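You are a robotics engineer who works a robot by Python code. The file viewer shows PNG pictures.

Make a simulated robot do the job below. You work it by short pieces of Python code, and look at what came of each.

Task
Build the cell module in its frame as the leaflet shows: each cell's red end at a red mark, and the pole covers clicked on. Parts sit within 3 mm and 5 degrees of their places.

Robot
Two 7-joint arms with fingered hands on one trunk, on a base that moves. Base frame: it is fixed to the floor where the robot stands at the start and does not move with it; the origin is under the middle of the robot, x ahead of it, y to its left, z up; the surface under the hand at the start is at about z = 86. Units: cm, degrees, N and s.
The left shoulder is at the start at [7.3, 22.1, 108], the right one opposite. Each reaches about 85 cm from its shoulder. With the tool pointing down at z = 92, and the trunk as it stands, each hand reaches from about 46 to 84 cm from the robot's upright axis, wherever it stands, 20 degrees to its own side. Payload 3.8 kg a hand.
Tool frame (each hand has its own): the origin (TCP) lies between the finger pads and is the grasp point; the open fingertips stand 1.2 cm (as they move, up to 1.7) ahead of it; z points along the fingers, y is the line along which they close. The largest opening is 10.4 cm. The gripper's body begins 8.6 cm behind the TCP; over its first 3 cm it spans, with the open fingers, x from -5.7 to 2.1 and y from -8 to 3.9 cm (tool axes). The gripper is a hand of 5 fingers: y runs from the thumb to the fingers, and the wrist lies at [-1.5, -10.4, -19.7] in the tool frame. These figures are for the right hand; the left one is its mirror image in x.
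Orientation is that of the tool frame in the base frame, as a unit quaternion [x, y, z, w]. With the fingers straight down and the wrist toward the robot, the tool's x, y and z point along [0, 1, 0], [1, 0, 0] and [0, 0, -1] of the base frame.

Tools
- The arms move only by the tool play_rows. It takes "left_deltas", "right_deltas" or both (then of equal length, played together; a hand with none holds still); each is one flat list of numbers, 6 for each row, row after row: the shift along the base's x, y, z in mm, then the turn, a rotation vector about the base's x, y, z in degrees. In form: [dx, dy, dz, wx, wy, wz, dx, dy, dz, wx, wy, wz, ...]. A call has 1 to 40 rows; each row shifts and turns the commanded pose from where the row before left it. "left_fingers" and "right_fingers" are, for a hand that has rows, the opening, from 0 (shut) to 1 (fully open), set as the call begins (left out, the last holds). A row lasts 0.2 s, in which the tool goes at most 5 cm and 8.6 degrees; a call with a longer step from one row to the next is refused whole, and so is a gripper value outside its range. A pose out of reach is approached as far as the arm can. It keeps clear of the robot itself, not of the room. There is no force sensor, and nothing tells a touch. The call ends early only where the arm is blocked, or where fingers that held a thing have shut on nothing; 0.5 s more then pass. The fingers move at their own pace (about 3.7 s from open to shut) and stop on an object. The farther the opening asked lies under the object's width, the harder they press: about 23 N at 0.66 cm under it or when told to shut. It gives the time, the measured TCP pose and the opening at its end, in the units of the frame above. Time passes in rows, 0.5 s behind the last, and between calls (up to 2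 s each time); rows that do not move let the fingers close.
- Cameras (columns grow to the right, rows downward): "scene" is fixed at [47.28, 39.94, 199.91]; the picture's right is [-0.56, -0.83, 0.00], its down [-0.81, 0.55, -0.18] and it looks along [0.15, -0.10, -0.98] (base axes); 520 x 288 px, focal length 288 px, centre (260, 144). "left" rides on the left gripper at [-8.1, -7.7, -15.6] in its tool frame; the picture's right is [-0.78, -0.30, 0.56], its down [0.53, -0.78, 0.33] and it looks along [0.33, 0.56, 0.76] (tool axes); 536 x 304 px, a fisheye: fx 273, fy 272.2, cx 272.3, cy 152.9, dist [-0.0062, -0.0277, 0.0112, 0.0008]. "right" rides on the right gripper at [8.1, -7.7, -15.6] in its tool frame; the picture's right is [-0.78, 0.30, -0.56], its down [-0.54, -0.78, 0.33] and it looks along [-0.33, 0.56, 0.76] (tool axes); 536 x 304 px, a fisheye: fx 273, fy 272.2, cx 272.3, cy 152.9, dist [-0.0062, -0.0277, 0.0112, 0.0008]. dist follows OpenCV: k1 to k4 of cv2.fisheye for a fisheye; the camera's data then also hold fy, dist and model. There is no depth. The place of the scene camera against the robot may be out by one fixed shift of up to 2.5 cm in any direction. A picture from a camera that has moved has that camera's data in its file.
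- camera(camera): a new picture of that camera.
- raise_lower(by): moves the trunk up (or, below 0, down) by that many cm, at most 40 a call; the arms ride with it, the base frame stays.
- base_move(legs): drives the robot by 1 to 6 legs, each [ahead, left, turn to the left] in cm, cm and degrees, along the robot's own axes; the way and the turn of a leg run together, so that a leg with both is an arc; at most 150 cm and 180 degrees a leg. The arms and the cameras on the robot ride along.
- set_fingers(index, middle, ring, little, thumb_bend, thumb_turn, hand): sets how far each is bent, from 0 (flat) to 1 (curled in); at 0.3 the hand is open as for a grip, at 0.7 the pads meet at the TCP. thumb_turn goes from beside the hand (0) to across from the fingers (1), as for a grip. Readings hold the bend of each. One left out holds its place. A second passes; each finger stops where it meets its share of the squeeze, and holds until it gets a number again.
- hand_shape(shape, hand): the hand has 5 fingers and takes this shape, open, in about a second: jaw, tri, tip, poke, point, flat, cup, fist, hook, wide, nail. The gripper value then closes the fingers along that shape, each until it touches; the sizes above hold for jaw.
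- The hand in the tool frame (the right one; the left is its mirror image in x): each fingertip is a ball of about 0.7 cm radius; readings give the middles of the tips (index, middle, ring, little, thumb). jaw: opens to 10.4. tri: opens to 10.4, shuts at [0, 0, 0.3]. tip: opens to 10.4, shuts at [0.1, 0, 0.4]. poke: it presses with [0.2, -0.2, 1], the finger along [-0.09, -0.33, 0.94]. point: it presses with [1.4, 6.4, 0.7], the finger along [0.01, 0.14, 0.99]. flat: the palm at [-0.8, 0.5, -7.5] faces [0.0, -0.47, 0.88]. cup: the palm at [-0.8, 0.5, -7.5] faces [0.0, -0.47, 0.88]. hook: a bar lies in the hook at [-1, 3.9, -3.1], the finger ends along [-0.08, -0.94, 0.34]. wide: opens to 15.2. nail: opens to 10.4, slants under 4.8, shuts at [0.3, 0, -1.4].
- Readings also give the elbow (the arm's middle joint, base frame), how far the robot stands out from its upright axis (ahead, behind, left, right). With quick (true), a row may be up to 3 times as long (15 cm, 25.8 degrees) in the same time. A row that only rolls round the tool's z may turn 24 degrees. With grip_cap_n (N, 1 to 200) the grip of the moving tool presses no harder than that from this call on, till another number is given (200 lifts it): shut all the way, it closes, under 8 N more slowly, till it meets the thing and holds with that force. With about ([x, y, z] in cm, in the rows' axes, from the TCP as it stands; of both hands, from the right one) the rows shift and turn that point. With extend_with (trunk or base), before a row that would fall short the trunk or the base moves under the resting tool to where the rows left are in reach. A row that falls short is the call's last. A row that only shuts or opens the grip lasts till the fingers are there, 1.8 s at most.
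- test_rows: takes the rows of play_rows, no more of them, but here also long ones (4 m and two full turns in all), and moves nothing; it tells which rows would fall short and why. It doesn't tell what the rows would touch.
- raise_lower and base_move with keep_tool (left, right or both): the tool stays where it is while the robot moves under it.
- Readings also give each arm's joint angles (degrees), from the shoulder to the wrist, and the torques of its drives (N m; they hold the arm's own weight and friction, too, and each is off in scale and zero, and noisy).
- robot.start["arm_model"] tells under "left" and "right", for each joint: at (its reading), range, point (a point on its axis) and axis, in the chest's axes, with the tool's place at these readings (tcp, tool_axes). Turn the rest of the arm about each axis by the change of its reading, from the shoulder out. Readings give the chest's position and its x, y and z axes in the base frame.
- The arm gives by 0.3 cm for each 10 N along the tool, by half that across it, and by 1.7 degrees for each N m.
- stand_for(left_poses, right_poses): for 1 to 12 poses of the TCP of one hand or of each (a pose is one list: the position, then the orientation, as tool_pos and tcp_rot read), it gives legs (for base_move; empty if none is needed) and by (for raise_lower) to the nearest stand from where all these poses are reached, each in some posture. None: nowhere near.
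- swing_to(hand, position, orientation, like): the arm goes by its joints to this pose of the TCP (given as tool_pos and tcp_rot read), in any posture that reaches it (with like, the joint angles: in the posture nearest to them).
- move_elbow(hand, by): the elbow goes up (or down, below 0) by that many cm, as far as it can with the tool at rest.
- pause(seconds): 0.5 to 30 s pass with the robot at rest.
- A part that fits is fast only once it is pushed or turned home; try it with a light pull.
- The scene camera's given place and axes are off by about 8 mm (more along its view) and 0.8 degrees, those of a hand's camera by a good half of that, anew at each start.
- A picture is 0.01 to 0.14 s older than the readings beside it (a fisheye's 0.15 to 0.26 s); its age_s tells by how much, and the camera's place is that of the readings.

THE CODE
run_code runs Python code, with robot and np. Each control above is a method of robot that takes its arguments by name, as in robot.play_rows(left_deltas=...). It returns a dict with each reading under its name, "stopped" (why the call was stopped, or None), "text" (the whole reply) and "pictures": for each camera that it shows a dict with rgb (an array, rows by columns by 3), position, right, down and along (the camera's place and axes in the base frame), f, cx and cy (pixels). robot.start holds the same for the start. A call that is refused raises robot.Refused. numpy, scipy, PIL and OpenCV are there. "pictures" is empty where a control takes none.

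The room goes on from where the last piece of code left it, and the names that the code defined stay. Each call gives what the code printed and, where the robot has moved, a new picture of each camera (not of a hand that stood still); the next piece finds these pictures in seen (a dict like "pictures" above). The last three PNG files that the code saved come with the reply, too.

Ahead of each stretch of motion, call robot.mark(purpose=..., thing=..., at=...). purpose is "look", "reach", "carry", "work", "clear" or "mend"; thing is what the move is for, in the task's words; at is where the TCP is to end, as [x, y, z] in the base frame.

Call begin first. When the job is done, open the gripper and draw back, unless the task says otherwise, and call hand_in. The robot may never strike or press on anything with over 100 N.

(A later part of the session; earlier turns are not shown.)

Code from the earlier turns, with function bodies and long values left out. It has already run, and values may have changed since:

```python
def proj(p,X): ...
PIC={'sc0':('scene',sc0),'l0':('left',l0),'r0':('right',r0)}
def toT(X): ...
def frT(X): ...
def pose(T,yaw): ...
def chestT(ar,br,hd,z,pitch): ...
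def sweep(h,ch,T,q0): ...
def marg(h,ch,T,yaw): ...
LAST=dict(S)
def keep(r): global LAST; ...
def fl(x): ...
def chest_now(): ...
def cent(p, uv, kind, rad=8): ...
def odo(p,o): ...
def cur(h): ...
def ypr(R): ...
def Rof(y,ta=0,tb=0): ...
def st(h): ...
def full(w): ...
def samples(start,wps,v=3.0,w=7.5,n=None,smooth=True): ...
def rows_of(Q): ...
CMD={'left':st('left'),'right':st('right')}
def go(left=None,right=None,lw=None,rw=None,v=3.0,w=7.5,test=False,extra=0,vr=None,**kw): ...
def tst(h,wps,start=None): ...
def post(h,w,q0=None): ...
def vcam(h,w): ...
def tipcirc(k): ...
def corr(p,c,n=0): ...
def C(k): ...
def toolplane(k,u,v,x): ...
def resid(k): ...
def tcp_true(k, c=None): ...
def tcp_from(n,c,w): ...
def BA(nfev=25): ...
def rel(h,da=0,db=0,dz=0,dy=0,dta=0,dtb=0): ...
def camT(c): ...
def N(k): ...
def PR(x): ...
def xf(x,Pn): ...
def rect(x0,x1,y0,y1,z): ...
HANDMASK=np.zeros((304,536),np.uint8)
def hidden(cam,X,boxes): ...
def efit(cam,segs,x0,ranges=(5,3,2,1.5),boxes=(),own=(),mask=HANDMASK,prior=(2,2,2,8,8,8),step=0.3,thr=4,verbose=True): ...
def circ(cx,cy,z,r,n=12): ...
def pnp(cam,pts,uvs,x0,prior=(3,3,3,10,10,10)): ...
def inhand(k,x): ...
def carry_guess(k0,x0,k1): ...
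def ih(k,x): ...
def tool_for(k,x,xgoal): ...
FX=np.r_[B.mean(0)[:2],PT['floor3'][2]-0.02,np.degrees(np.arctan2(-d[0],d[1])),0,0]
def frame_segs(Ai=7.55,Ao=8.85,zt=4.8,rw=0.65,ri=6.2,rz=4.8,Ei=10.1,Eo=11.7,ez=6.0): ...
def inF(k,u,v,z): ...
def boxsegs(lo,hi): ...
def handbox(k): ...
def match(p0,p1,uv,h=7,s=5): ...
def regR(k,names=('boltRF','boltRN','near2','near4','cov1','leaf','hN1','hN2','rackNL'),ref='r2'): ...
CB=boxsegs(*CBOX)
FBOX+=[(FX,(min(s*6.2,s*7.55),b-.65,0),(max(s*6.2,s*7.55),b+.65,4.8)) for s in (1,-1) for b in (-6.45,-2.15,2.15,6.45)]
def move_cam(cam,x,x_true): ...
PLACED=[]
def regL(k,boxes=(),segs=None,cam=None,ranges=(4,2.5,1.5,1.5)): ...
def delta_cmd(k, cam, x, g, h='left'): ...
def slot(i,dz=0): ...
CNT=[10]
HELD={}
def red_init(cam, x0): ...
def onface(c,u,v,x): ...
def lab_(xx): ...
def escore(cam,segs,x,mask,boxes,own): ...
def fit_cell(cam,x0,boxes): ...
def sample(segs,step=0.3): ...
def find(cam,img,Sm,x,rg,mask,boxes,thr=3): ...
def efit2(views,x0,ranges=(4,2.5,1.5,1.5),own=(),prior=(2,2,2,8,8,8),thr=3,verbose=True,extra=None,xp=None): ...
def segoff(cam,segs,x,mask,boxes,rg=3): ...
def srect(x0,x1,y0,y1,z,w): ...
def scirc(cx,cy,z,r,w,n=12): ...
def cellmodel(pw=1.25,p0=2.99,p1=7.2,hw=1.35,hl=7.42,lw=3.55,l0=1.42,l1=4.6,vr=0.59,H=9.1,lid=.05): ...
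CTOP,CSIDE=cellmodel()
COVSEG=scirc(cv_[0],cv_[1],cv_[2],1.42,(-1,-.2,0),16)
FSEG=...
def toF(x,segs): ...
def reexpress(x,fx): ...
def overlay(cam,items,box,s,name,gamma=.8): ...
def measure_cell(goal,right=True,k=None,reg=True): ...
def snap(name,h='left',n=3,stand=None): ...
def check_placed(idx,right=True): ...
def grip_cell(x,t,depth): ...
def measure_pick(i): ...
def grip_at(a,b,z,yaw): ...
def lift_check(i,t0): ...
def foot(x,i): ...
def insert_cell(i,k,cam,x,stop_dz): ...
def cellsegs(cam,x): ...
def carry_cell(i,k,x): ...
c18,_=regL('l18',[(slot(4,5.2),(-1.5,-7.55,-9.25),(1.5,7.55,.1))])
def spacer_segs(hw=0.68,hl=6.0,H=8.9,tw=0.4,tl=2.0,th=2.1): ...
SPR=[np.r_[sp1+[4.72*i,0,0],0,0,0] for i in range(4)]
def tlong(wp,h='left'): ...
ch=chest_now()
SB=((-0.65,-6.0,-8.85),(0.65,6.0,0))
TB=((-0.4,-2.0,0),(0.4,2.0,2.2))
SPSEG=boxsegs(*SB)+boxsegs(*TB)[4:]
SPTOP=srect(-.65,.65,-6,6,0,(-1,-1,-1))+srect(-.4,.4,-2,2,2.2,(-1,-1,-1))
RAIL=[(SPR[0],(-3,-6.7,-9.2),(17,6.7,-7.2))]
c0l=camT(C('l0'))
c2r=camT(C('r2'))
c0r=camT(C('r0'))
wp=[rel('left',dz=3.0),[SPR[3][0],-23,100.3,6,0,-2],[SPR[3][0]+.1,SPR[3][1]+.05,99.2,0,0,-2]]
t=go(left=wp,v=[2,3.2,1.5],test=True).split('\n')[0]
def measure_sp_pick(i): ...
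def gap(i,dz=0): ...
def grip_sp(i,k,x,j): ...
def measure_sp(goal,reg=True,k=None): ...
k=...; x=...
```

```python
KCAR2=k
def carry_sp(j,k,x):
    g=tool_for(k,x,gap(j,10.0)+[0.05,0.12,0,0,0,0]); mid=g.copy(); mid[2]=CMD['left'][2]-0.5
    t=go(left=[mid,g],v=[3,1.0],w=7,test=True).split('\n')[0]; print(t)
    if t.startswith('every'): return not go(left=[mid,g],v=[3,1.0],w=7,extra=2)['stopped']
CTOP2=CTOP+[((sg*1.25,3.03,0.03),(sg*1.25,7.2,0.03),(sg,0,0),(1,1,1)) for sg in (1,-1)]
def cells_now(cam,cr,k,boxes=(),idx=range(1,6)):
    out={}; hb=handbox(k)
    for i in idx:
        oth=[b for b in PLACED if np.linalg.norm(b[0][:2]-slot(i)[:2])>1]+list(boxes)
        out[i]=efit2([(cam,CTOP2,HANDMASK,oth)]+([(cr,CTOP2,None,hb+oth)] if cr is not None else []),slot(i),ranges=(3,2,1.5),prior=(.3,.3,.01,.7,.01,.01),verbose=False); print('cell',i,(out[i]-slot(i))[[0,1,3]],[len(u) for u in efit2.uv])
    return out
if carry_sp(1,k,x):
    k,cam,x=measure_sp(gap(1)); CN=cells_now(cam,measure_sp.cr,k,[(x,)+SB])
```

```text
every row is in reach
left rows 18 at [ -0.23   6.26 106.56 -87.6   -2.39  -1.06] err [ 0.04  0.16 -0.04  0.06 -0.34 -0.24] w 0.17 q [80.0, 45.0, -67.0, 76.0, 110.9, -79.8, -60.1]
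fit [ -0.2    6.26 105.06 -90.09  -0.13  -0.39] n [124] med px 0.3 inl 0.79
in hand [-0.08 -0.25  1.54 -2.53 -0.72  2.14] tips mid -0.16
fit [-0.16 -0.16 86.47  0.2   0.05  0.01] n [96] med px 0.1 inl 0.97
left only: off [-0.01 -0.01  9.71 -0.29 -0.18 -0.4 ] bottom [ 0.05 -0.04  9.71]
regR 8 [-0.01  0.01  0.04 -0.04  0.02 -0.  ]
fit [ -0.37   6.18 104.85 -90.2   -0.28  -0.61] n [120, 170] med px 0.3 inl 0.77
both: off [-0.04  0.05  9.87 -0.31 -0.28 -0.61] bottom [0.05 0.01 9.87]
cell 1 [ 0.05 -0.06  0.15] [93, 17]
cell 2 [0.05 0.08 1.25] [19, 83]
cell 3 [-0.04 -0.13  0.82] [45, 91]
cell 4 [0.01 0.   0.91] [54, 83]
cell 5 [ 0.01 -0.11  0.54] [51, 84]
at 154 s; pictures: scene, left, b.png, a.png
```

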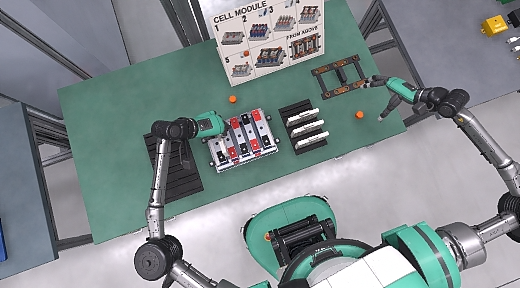

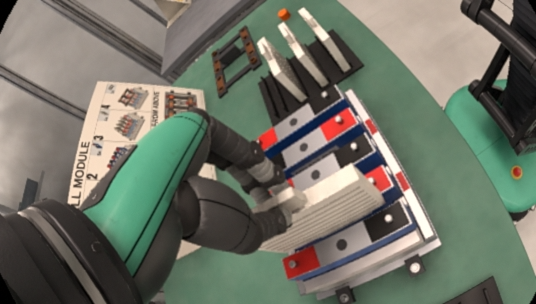

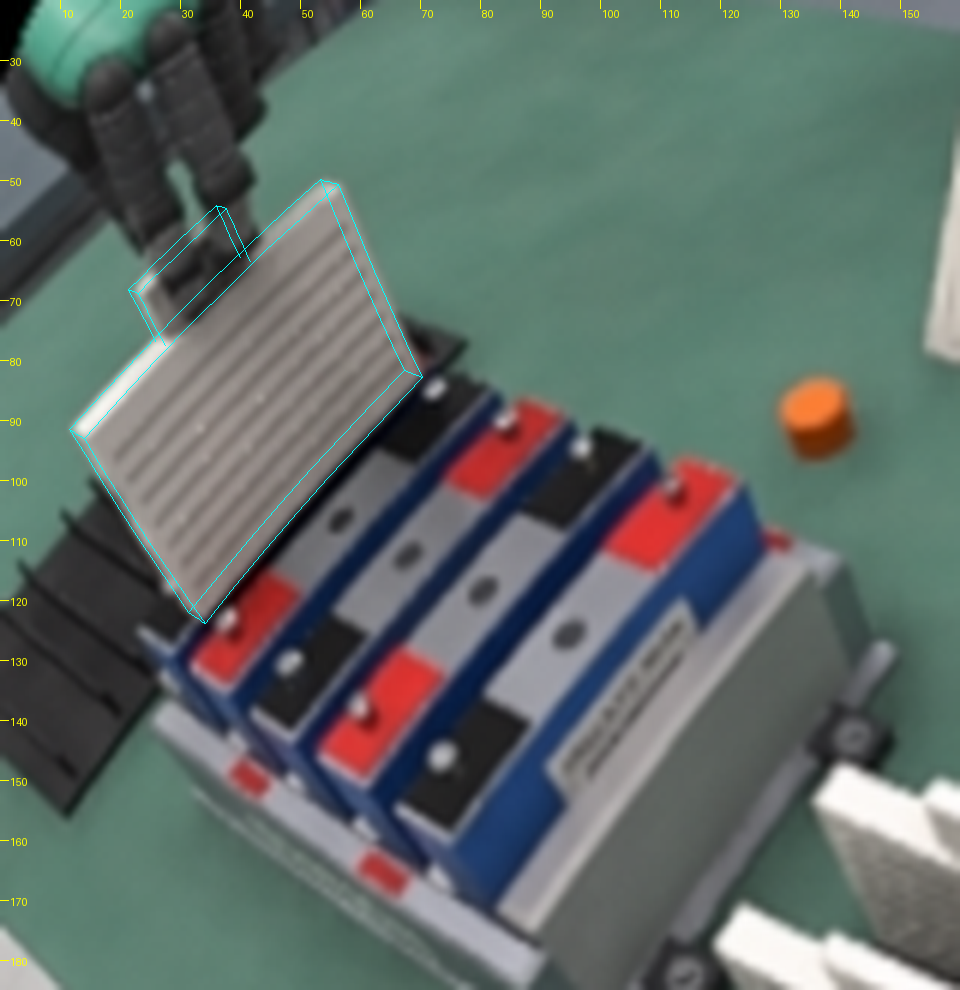

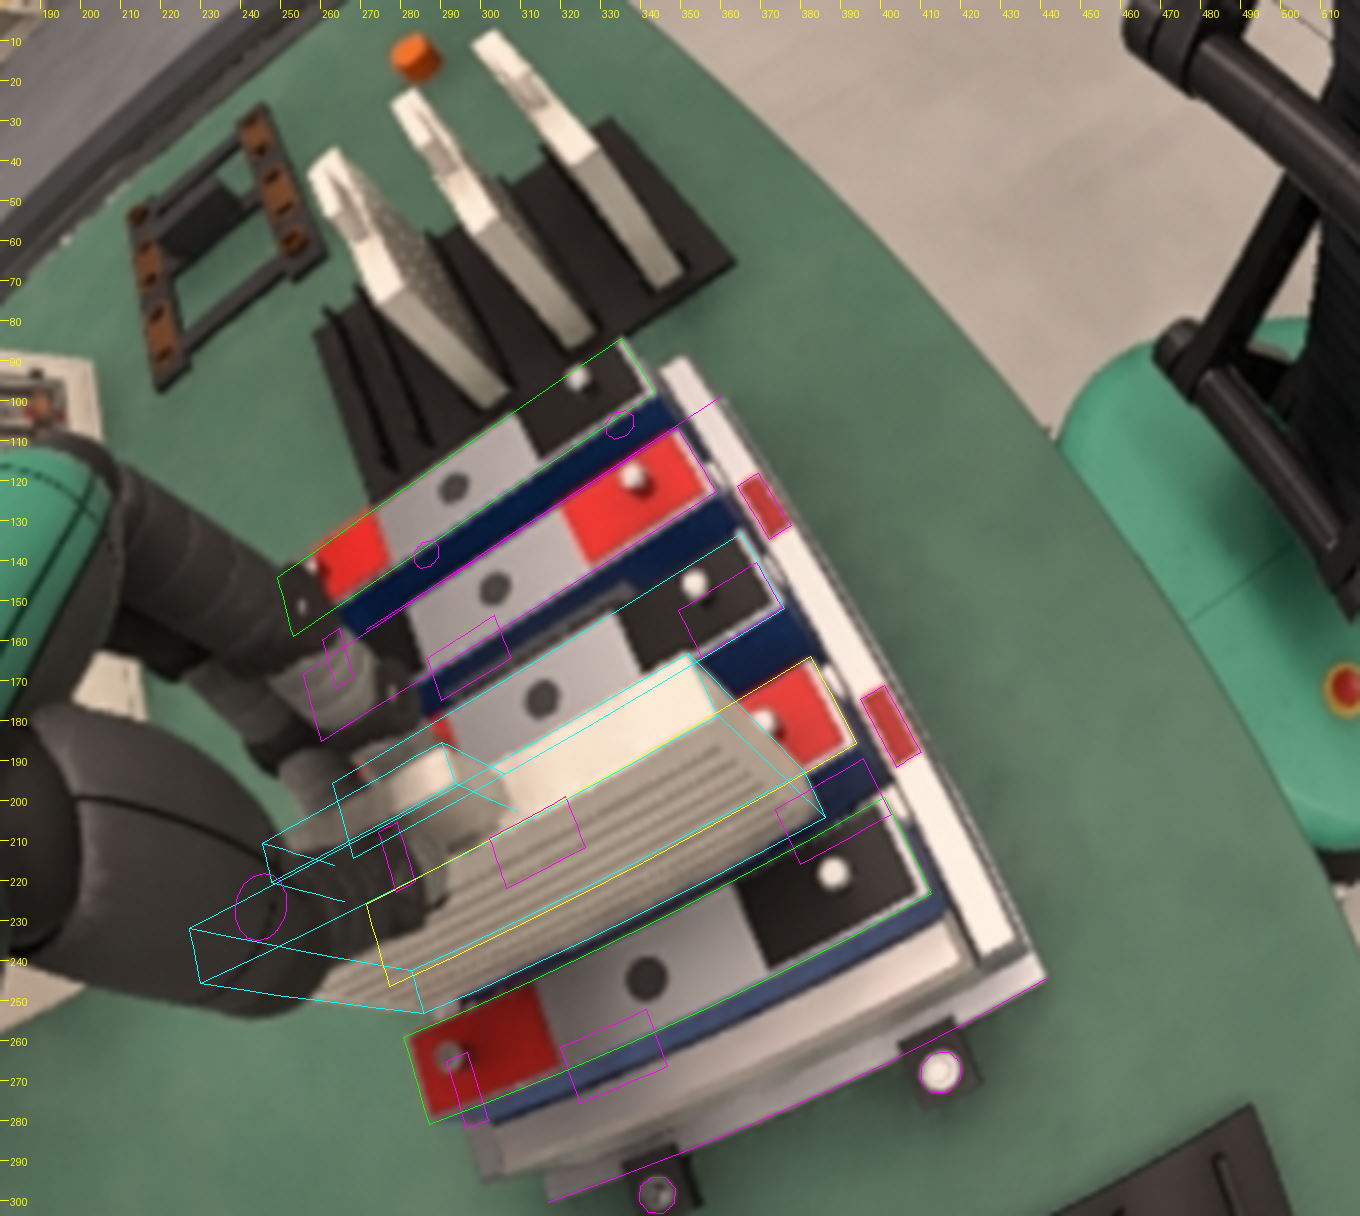

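```python
gy=np.array([0,0,0,0.3,0,0]); x[2]-=0.08
print(LAST['left_joint torques'])
r=go(left=[delta_cmd(k,cam,x,gap(1,9.4)+gy),delta_cmd(k,cam,x,gap(1,8.1)+gy)],v=0.55,w=1,extra=1); print(r['left_joint torques'])
k,cam,x=measure_sp(gap(1))
```

```text
[19.28, 2.0, 8.49, 2.94, 0.6, 0.41, 0.13]
left rows 6 at [ -0.19   6.13 104.72 -87.15  -1.96  -0.08] err [ 0.02  0.08 -0.19 -0.11 -0.19  0.15] w 0.16 q [78.6, 44.3, -67.4, 75.1, 110.3, -79.1, -60.4]
[18.25, 2.03, 8.64, 3.41, 0.6, 0.47, 0.12]
fit [ -0.22   6.16 103.3  -89.91  -0.21   0.68] n [103] med px 0.28 inl 0.84
in hand [-0.06 -0.2   1.56 -2.86 -0.73  1.73] tips mid -0.09
fit [-0.2  -0.15 86.23  0.26  0.04  0.02] n [92] med px 0.1 inl 0.98
left only: off [ 0.01 -0.13  8.2  -0.17 -0.25  0.66] bottom [-0.09 -0.17  8.2 ]
regR 8 [ 0.    0.01  0.02 -0.03  0.02  0.  ]
fit [ -0.34   6.05 103.25 -90.03   0.14   0.69] n [131, 122] med px 0.28 inl 0.8
both: off [-0.01 -0.08  8.27 -0.15  0.14  0.69] bottom [-0.11 -0.06  8.27]
at 155 s; pictures: scene, left, b.png, a.png
```

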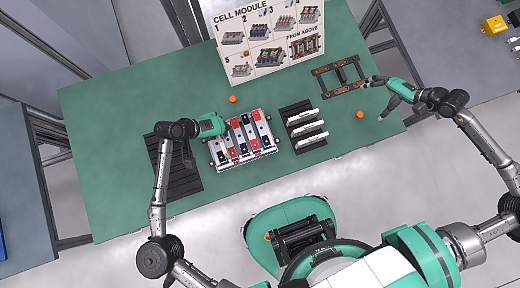

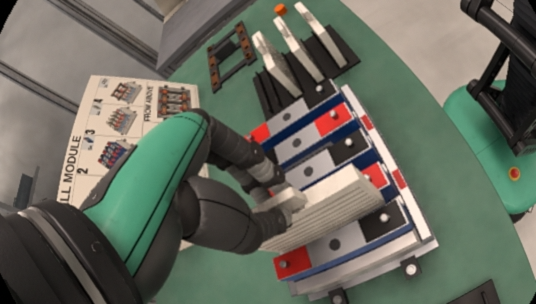

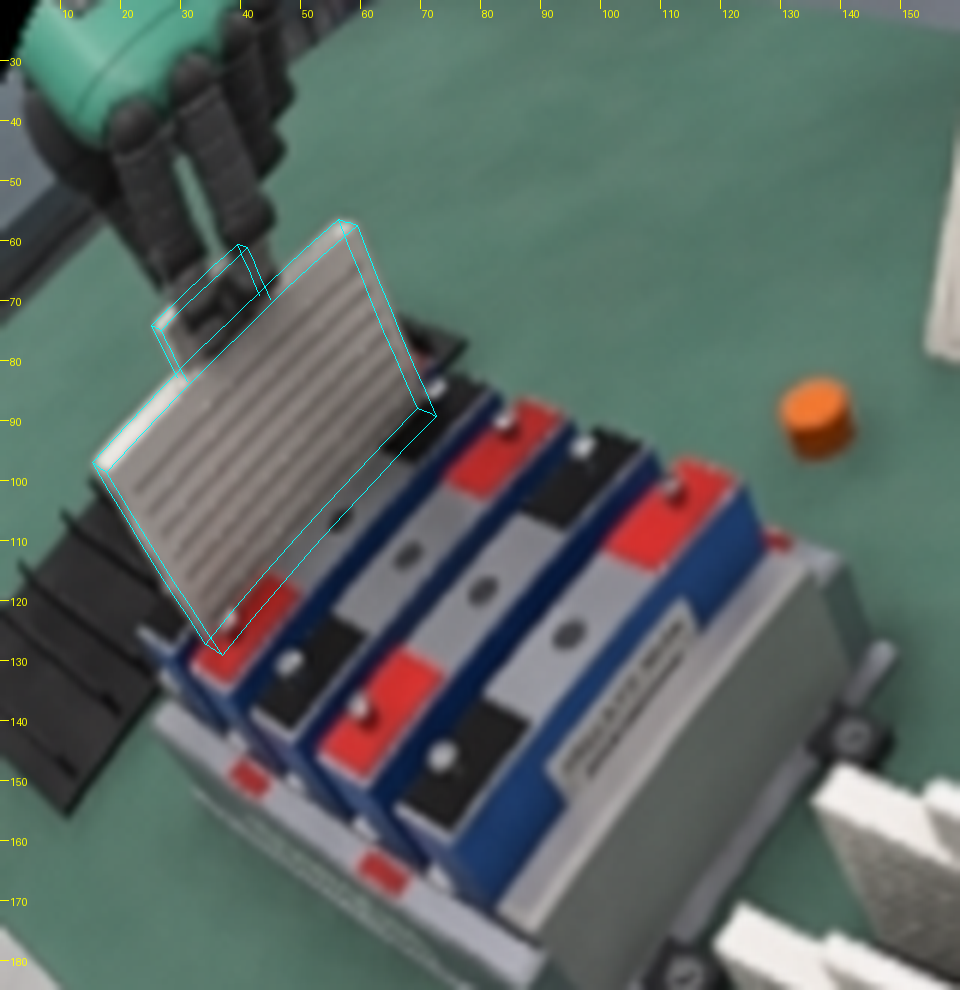

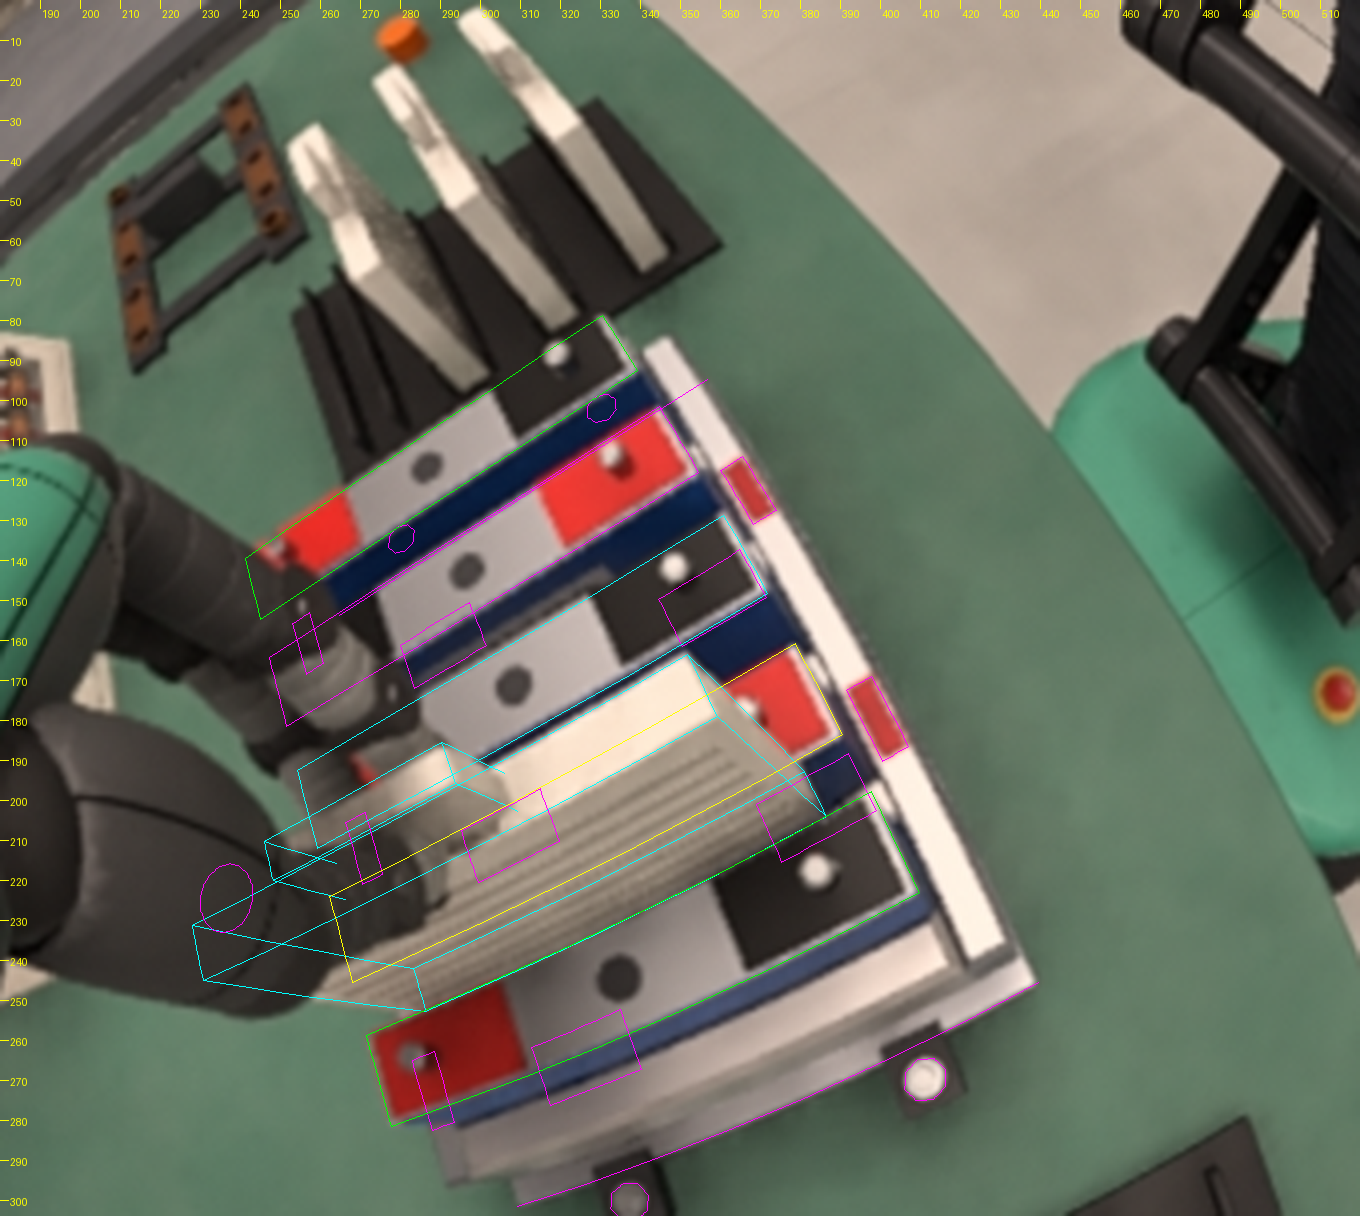

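```python
def sp_shift():
    # has the held spacer's top moved in the picture?
    CNT[0]+=1; k='l%d'%CNT[0]; snap(k,n=1); n=N(k); x0=carry_guess(HELD['k'],HELD['x'],k)
    x=efit2([(n,SPTOP,HANDMASK,[])],x0,own=[SB,TB],ranges=(6,4,2.5),prior=(.2,.2,.1,2,.5,.5),verbose=False)
    d=float(np.linalg.norm(proj(n,xf(x,[(0,-6,0)]))-proj(n,xf(x0,[(0,-6,0)])))); print('shift px',round(d,2)); return d
def seat_sp(j,k,cam,x):
    g1=delta_cmd(k,cam,x,gap(j,6.5)); g2=delta_cmd(k,cam,x,gap(j,3.9)); g3=delta_cmd(k,cam,x,gap(j,-0.02)); t0=LAST['left_joint torques'][0]
    r=go(left=[g1,g2],v=[1.1,0.8],w=1); print(r['left_joint torques'])
    if sp_shift()<2.2 and r['left_joint torques'][0]>t0-2.5:
        r=go(left=[g3],v=1.0,extra=1); print(r['left_joint torques'])
    return measure_sp(gap(j))
k,cam,x=seat_sp(1,k,cam,x)
```

```text
left rows 6 at [ -0.38   6.14 100.79 -87.26  -2.25  -1.16] err [-0.16  0.01  0.25 -0.36 -0.34 -0.24] w 0.19 q [73.8, 44.9, -67.3, 75.7, 108.9, -75.1, -63.6]
[15.91, 3.17, 7.01, 2.41, -0.09, 0.95, -0.02]
shift px 1.25
left rows 6 at [ -0.21   6.28  96.98 -87.15  -2.16  -1.04] err [ 0.01  0.15  0.36 -0.24 -0.25 -0.11] w 0.15 q [71.5, 44.2, -69.6, 73.9, 109.0, -71.6, -66.7]
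[15.14, 2.76, 5.85, 2.92, 0.09, 0.6, -0.05]
fit [ -0.51   6.42  95.55 -89.59  -0.47  -2.91] n [56] med px 0.25 inl 0.8
in hand [-0.31 -0.23  1.39 -2.56  2.02  1.59] tips mid -0.19
fit [-0.18 -0.06 86.36  0.28  0.17  0.05] n [82] med px 0.09 inl 0.96
left only: off [-0.3   0.05  0.3   0.14 -0.65 -2.96] bottom [ 0.16 -0.05  0.31]
regR 8 [ 0.01  0.07 -0.05  0.02 -0.01 -0.01]
fit [ -0.66   6.26  95.41 -89.78  -0.4   -2.5 ] n [56, 54] med px 0.29 inl 0.78
both: off [-0.33  0.13  0.43  0.1  -0.4  -2.5 ] bottom [0.06 0.07 0.44]
at 158 s; pictures: scene, left, b.png, a.png
```

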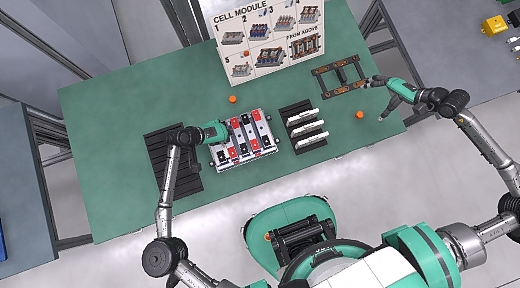

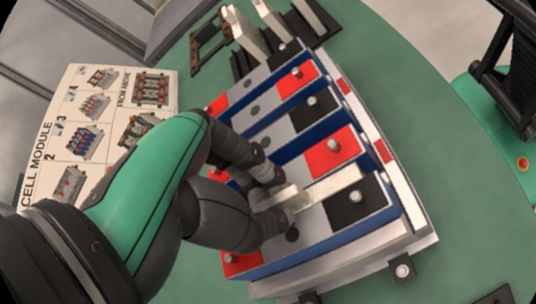

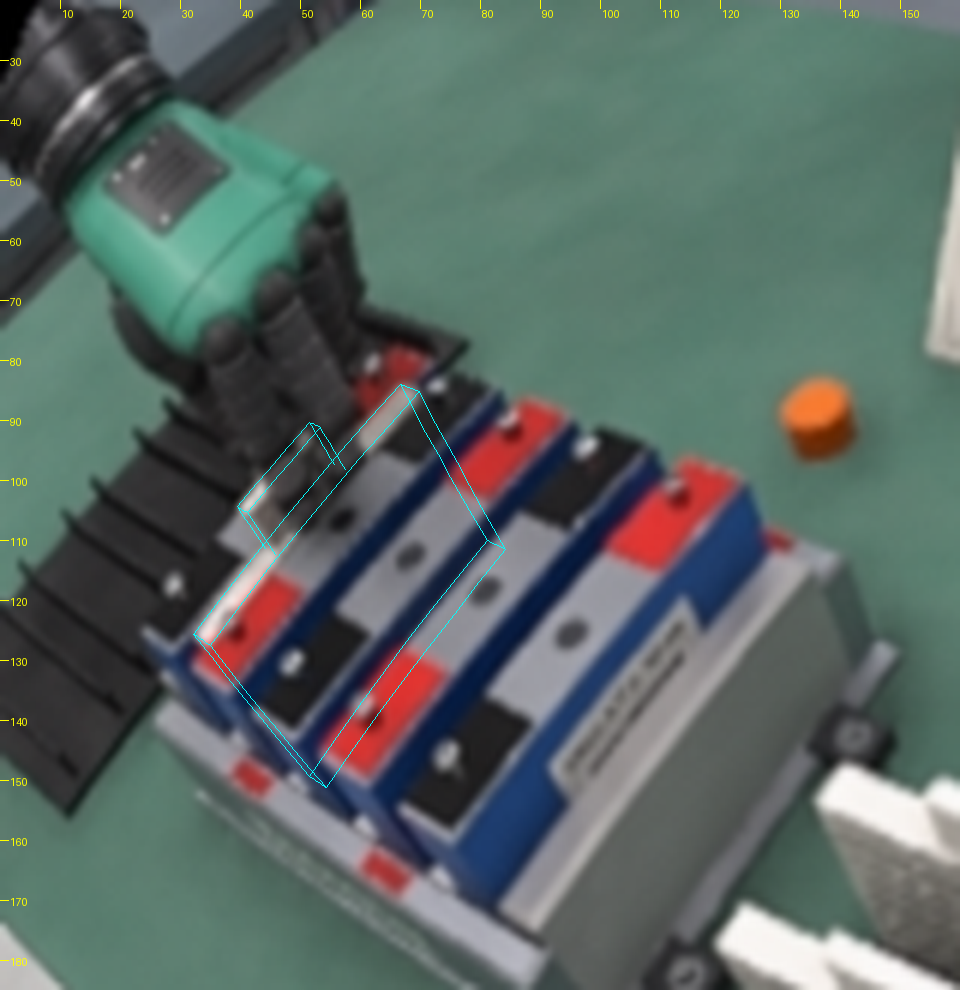

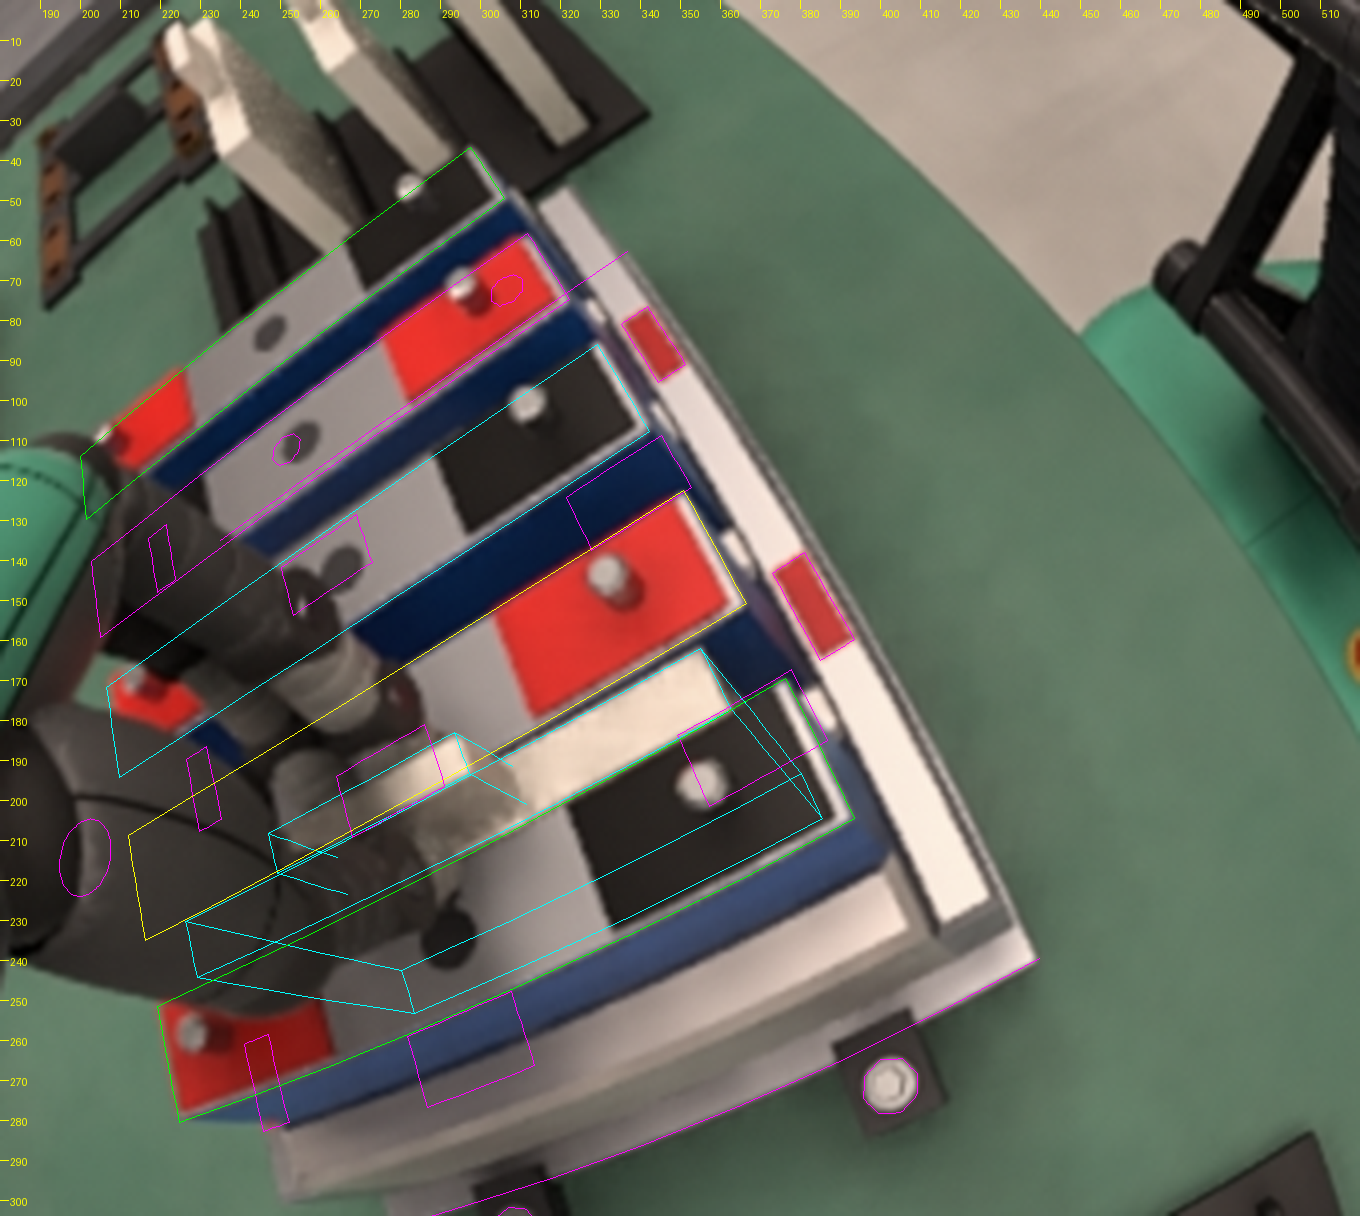

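```python
r=go(left=[rel('left',0.3,-0.08,0)],v=0.3); print(r['left_joint torques'])
robot.mark(purpose='clear',thing='spacer',at=fl(frT(rel('left',dz=3)[:3])))
r=go(left=[rel('left',0,0,0.15)],lw=2.1,extra=2); print(r['left_joint torques'])
SPL=[]
def check_sp(js,k=None):
    if k is None:
        CNT[0]+=1; k='l%d'%CNT[0]; snap(k)
    cam,fx=regL(k,ranges=(7,5,3,1.5,1.5)); kr='r'+k[1:]; snap(kr,'right'); cr=regR(kr); hb=handbox(k); out={}
    for j in js:
        oth=[(gap(i),)+TB for i in js if i!=j]+FBOX+PLACED[:5]
        x=efit2([(cam,SPTOP,HANDMASK,oth),(cr,SPTOP,None,hb+oth)],gap(j),own=[SB,TB],ranges=(4,3,2,1.5),prior=(.3,.3,.3,1,.3,1.5),verbose=False); out[j]=x; print('spacer',j,x-gap(j))
    overlay(cam,[(gap(j),SPTOP) for j in js],(180,40,450,304),4.5,'a.png',gamma=1); overlay(cr,[(gap(j),SPTOP) for j in js],(10,60,150,185),7,'b.png',gamma=1)
    return out
o=check_sp([1])
```

```text
left rows 3 at [  0.11   6.16  97.   -87.15  -2.08  -0.79] err [ 0.03  0.11  0.38 -0.24 -0.17  0.13] w 0.15 q [71.7, 43.5, -69.6, 72.8, 108.9, -72.0, -66.9]
[15.89, 2.58, 6.32, 2.15, -0.05, 0.81, -0.09]
left rows 4 at [  0.21   6.1   96.97 -87.15  -2.04  -1.02] err [ 0.13  0.05  0.2  -0.24 -0.13 -0.09] w 2.21 q [71.8, 43.4, -69.6, 72.8, 108.8, -71.9, -66.9]
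[15.98, 3.1, 6.19, 2.7, 0.11, 0.18, -0.01]
fit [-0.11 -0.07 86.47  0.25  0.18  0.04] n [85] med px 0.1 inl 0.98
regR 8 [ 0.01  0.07 -0.01 -0.    0.    0.  ]
spacer 1 [ 0.02  0.16  0.02  0.19 -0.13  0.13]
at 161 s; pictures: scene, left, a.png, b.png
```

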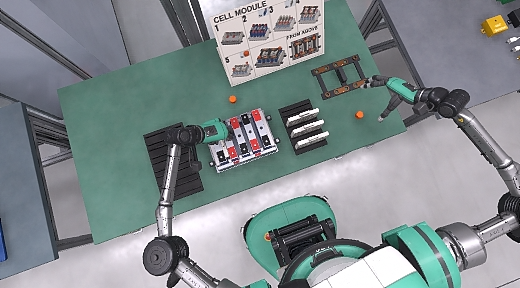

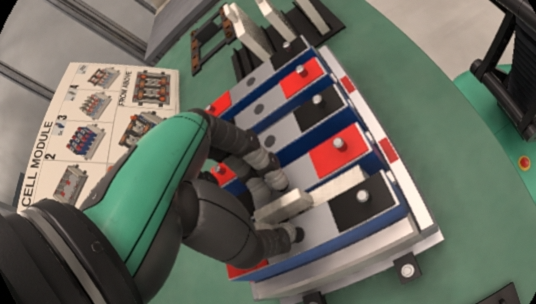

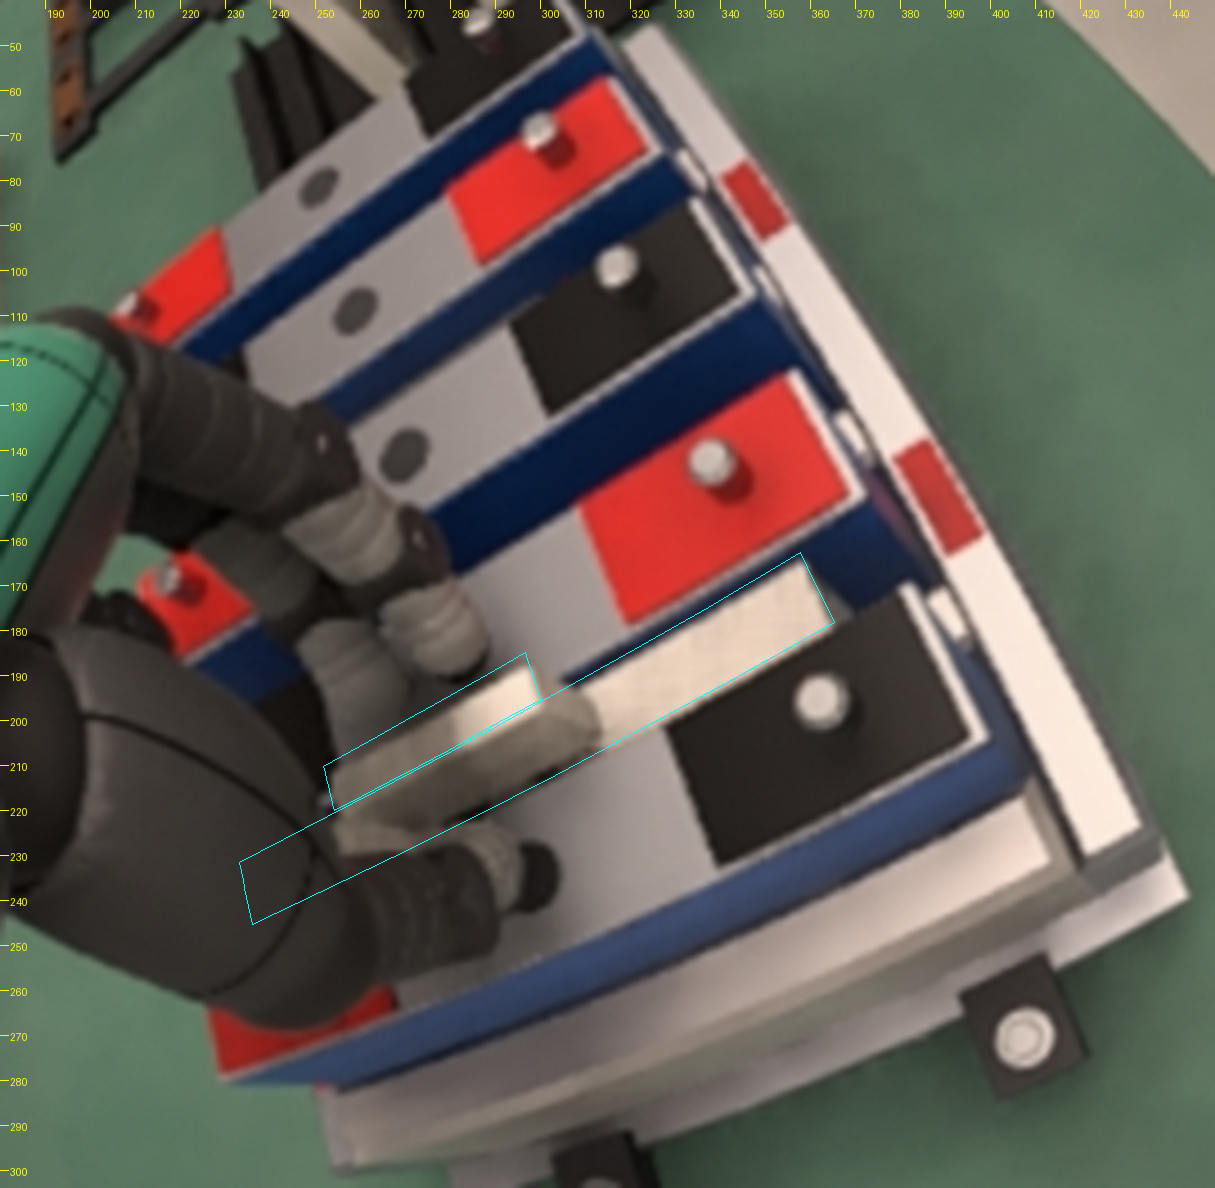

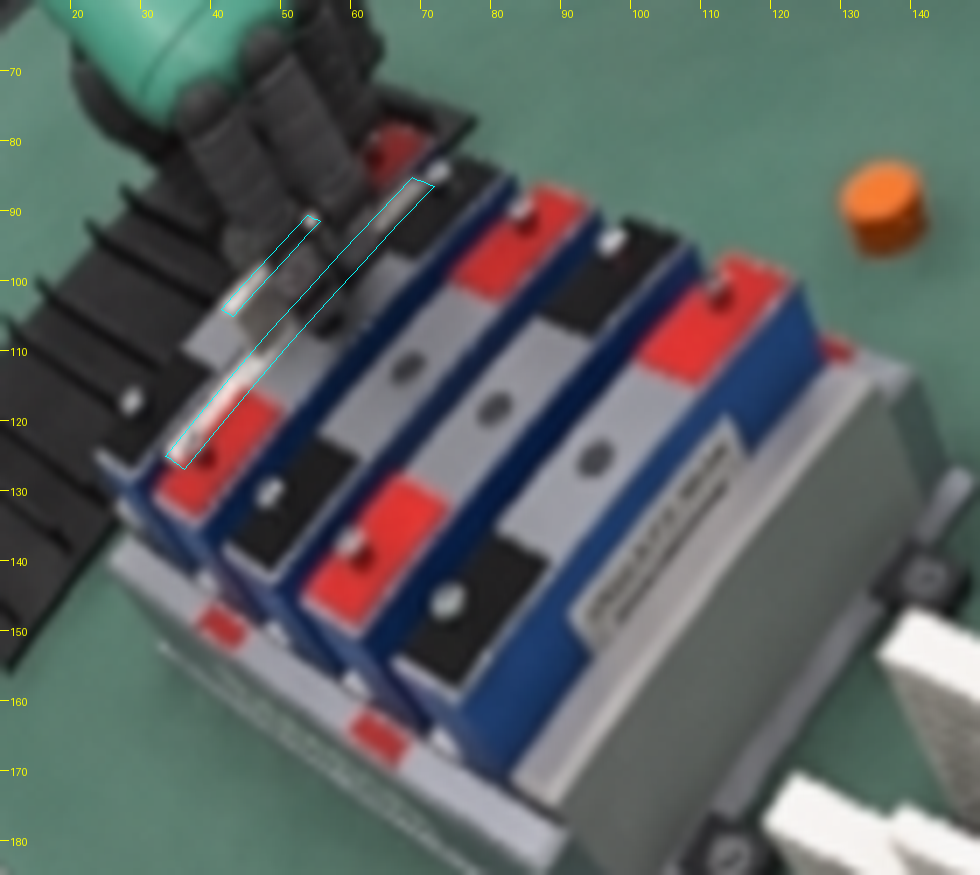

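```python
def fetch_sp(i,j):
    PLACED.append((gap(j-1),)+TB); PLACED.append((gap(j-1),)+SB)
    robot.mark(purpose='reach',thing='spacer',at=fl(frT([SPR[i][0],SPR[i][1],96.8])))
    wp=[rel('left',dz=3.0),[SPR[i][0],-23,100.2,-8,0,-2],[SPR[i][0]+.05,SPR[i][1]+.12,99.2,0,0,-2]]
    t=go(left=wp,v=[1.5,3.2,1.5],test=True).split('\n')[0]; print(t)
    if not t.startswith('every') or go(left=wp,v=[1.5,3.2,1.5],extra=2)['stopped']: return
    k,x=measure_sp_pick(i)
    if np.abs(x[:3]-SPR[i][:3]).max()>0.5 or not grip_sp(i,k,x,j): return
    k,cam,x=measure_sp(gap(j),reg=False); q=ih(k,x)
    if len(efit2.uv[0])<70 or abs(q[2]-1.65)>0.4 or abs(q[4])>4: return
    if carry_sp(j,k,x):
        k,cam,x=measure_sp(gap(j)); cells_now(cam,measure_sp.cr,k,[(x,)+SB],(j,j+1)); return k,cam,x
o=fetch_sp(2,2)
```

```text
every row is in reach
left rows 18 at [ -0.66 -25.8   99.25  -0.09   0.    -1.88] err [ 0.18 -0.01  0.05 -0.09  0.    0.12] w 2.14 q [80.6, -3.4, -84.8, 72.4, 38.8, -81.9, 76.6]
fit [ -0.78 -25.73  95.27   0.23  -0.06   0.05] n [204] med px 0.31 inl 0.76
tcp [ -0.74 -25.8   99.28   0.01   0.2   -1.78] read [ -0.66 -25.8   99.25  -0.09   0.    -1.88] spacer - tcp [-0.04  0.07 -4.  ] [[-0.83, 1.87, 0.38], [0.97, 1.62, 0.36], [2.49, -0.75, -5.52], [3.58, -0.8, -6.15], [0.01, -1.84, 0.29]]
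left rows 4 at [ -0.82 -25.61  96.86   0.24   0.17  -1.86] err [ 0.03  0.1  -0.06  0.02  0.17  0.14] w 2.14 q [79.4, -3.5, -87.4, 71.6, 38.0, -79.8, 78.6]
left rows 4 at [ -0.82 -25.61  96.84   0.24   0.17  -1.86] err [ 0.03  0.1  -0.08  0.02  0.17  0.14] w 0.32 q [79.4, -3.5, -87.4, 71.6, 38.0, -79.8, 78.6]
[[-0.95, 0.71, 0.44], [0.82, 0.72, 0.43], [2.57, -0.73, -6.3], [3.63, -0.73, -6.79], [0.02, -1.1, 0.29]]
left rows 7 at [ -0.71 -25.64 108.89   0.24   0.08  -1.79] err [ 0.14  0.07 -0.03  0.02  0.08  0.21] w 0.32 q [94.3, -2.8, -84.9, 73.6, 52.1, -85.7, 76.0]
fit [ -1.06 -25.56 107.21   0.43  -0.5   -0.8 ] n [126] med px 0.11 inl 0.88
in hand [-0.01 -0.26  1.63  0.17 -0.63  1.11] tips mid -0.19
every row is in reach
left rows 18 at [ -0.08   1.7  106.63 -90.49  -1.09  -0.49] err [ 0.2  -0.03  0.02 -0.43  0.02  0.14] w 0.35 q [80.7, 38.9, -67.2, 74.9, 108.4, -80.4, -57.6]
fit [ -0.21   2.03 104.91 -89.94   0.26   0.79] n [128] med px 0.2 inl 0.88
in hand [-0.06 -0.25  1.6   0.37 -1.31  1.31] tips mid -0.2
fit [-0.19  0.06 86.39  0.18  0.11  0.04] n [64] med px 0.1 inl 1.0
left only: off [-0.03 -0.15  9.65 -0.13  0.15  0.75] bottom [-0.14 -0.13  9.65]
regR 7 [ 0.01  0.01  0.03 -0.05  0.02  0.01]
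fit [ -0.37   1.79 104.87 -90.04  -0.09   0.65] n [126, 168] med px 0.3 inl 0.76
both: off [-0.05 -0.04  9.89 -0.16 -0.09  0.65] bottom [-0.15 -0.06  9.89]
cell 2 [ 0.01 -0.03 -0.02] [96, 19]
cell 3 [-0.   -0.1   0.83] [12, 84]
at 174 s; pictures: scene, left, b.png, a.png
```

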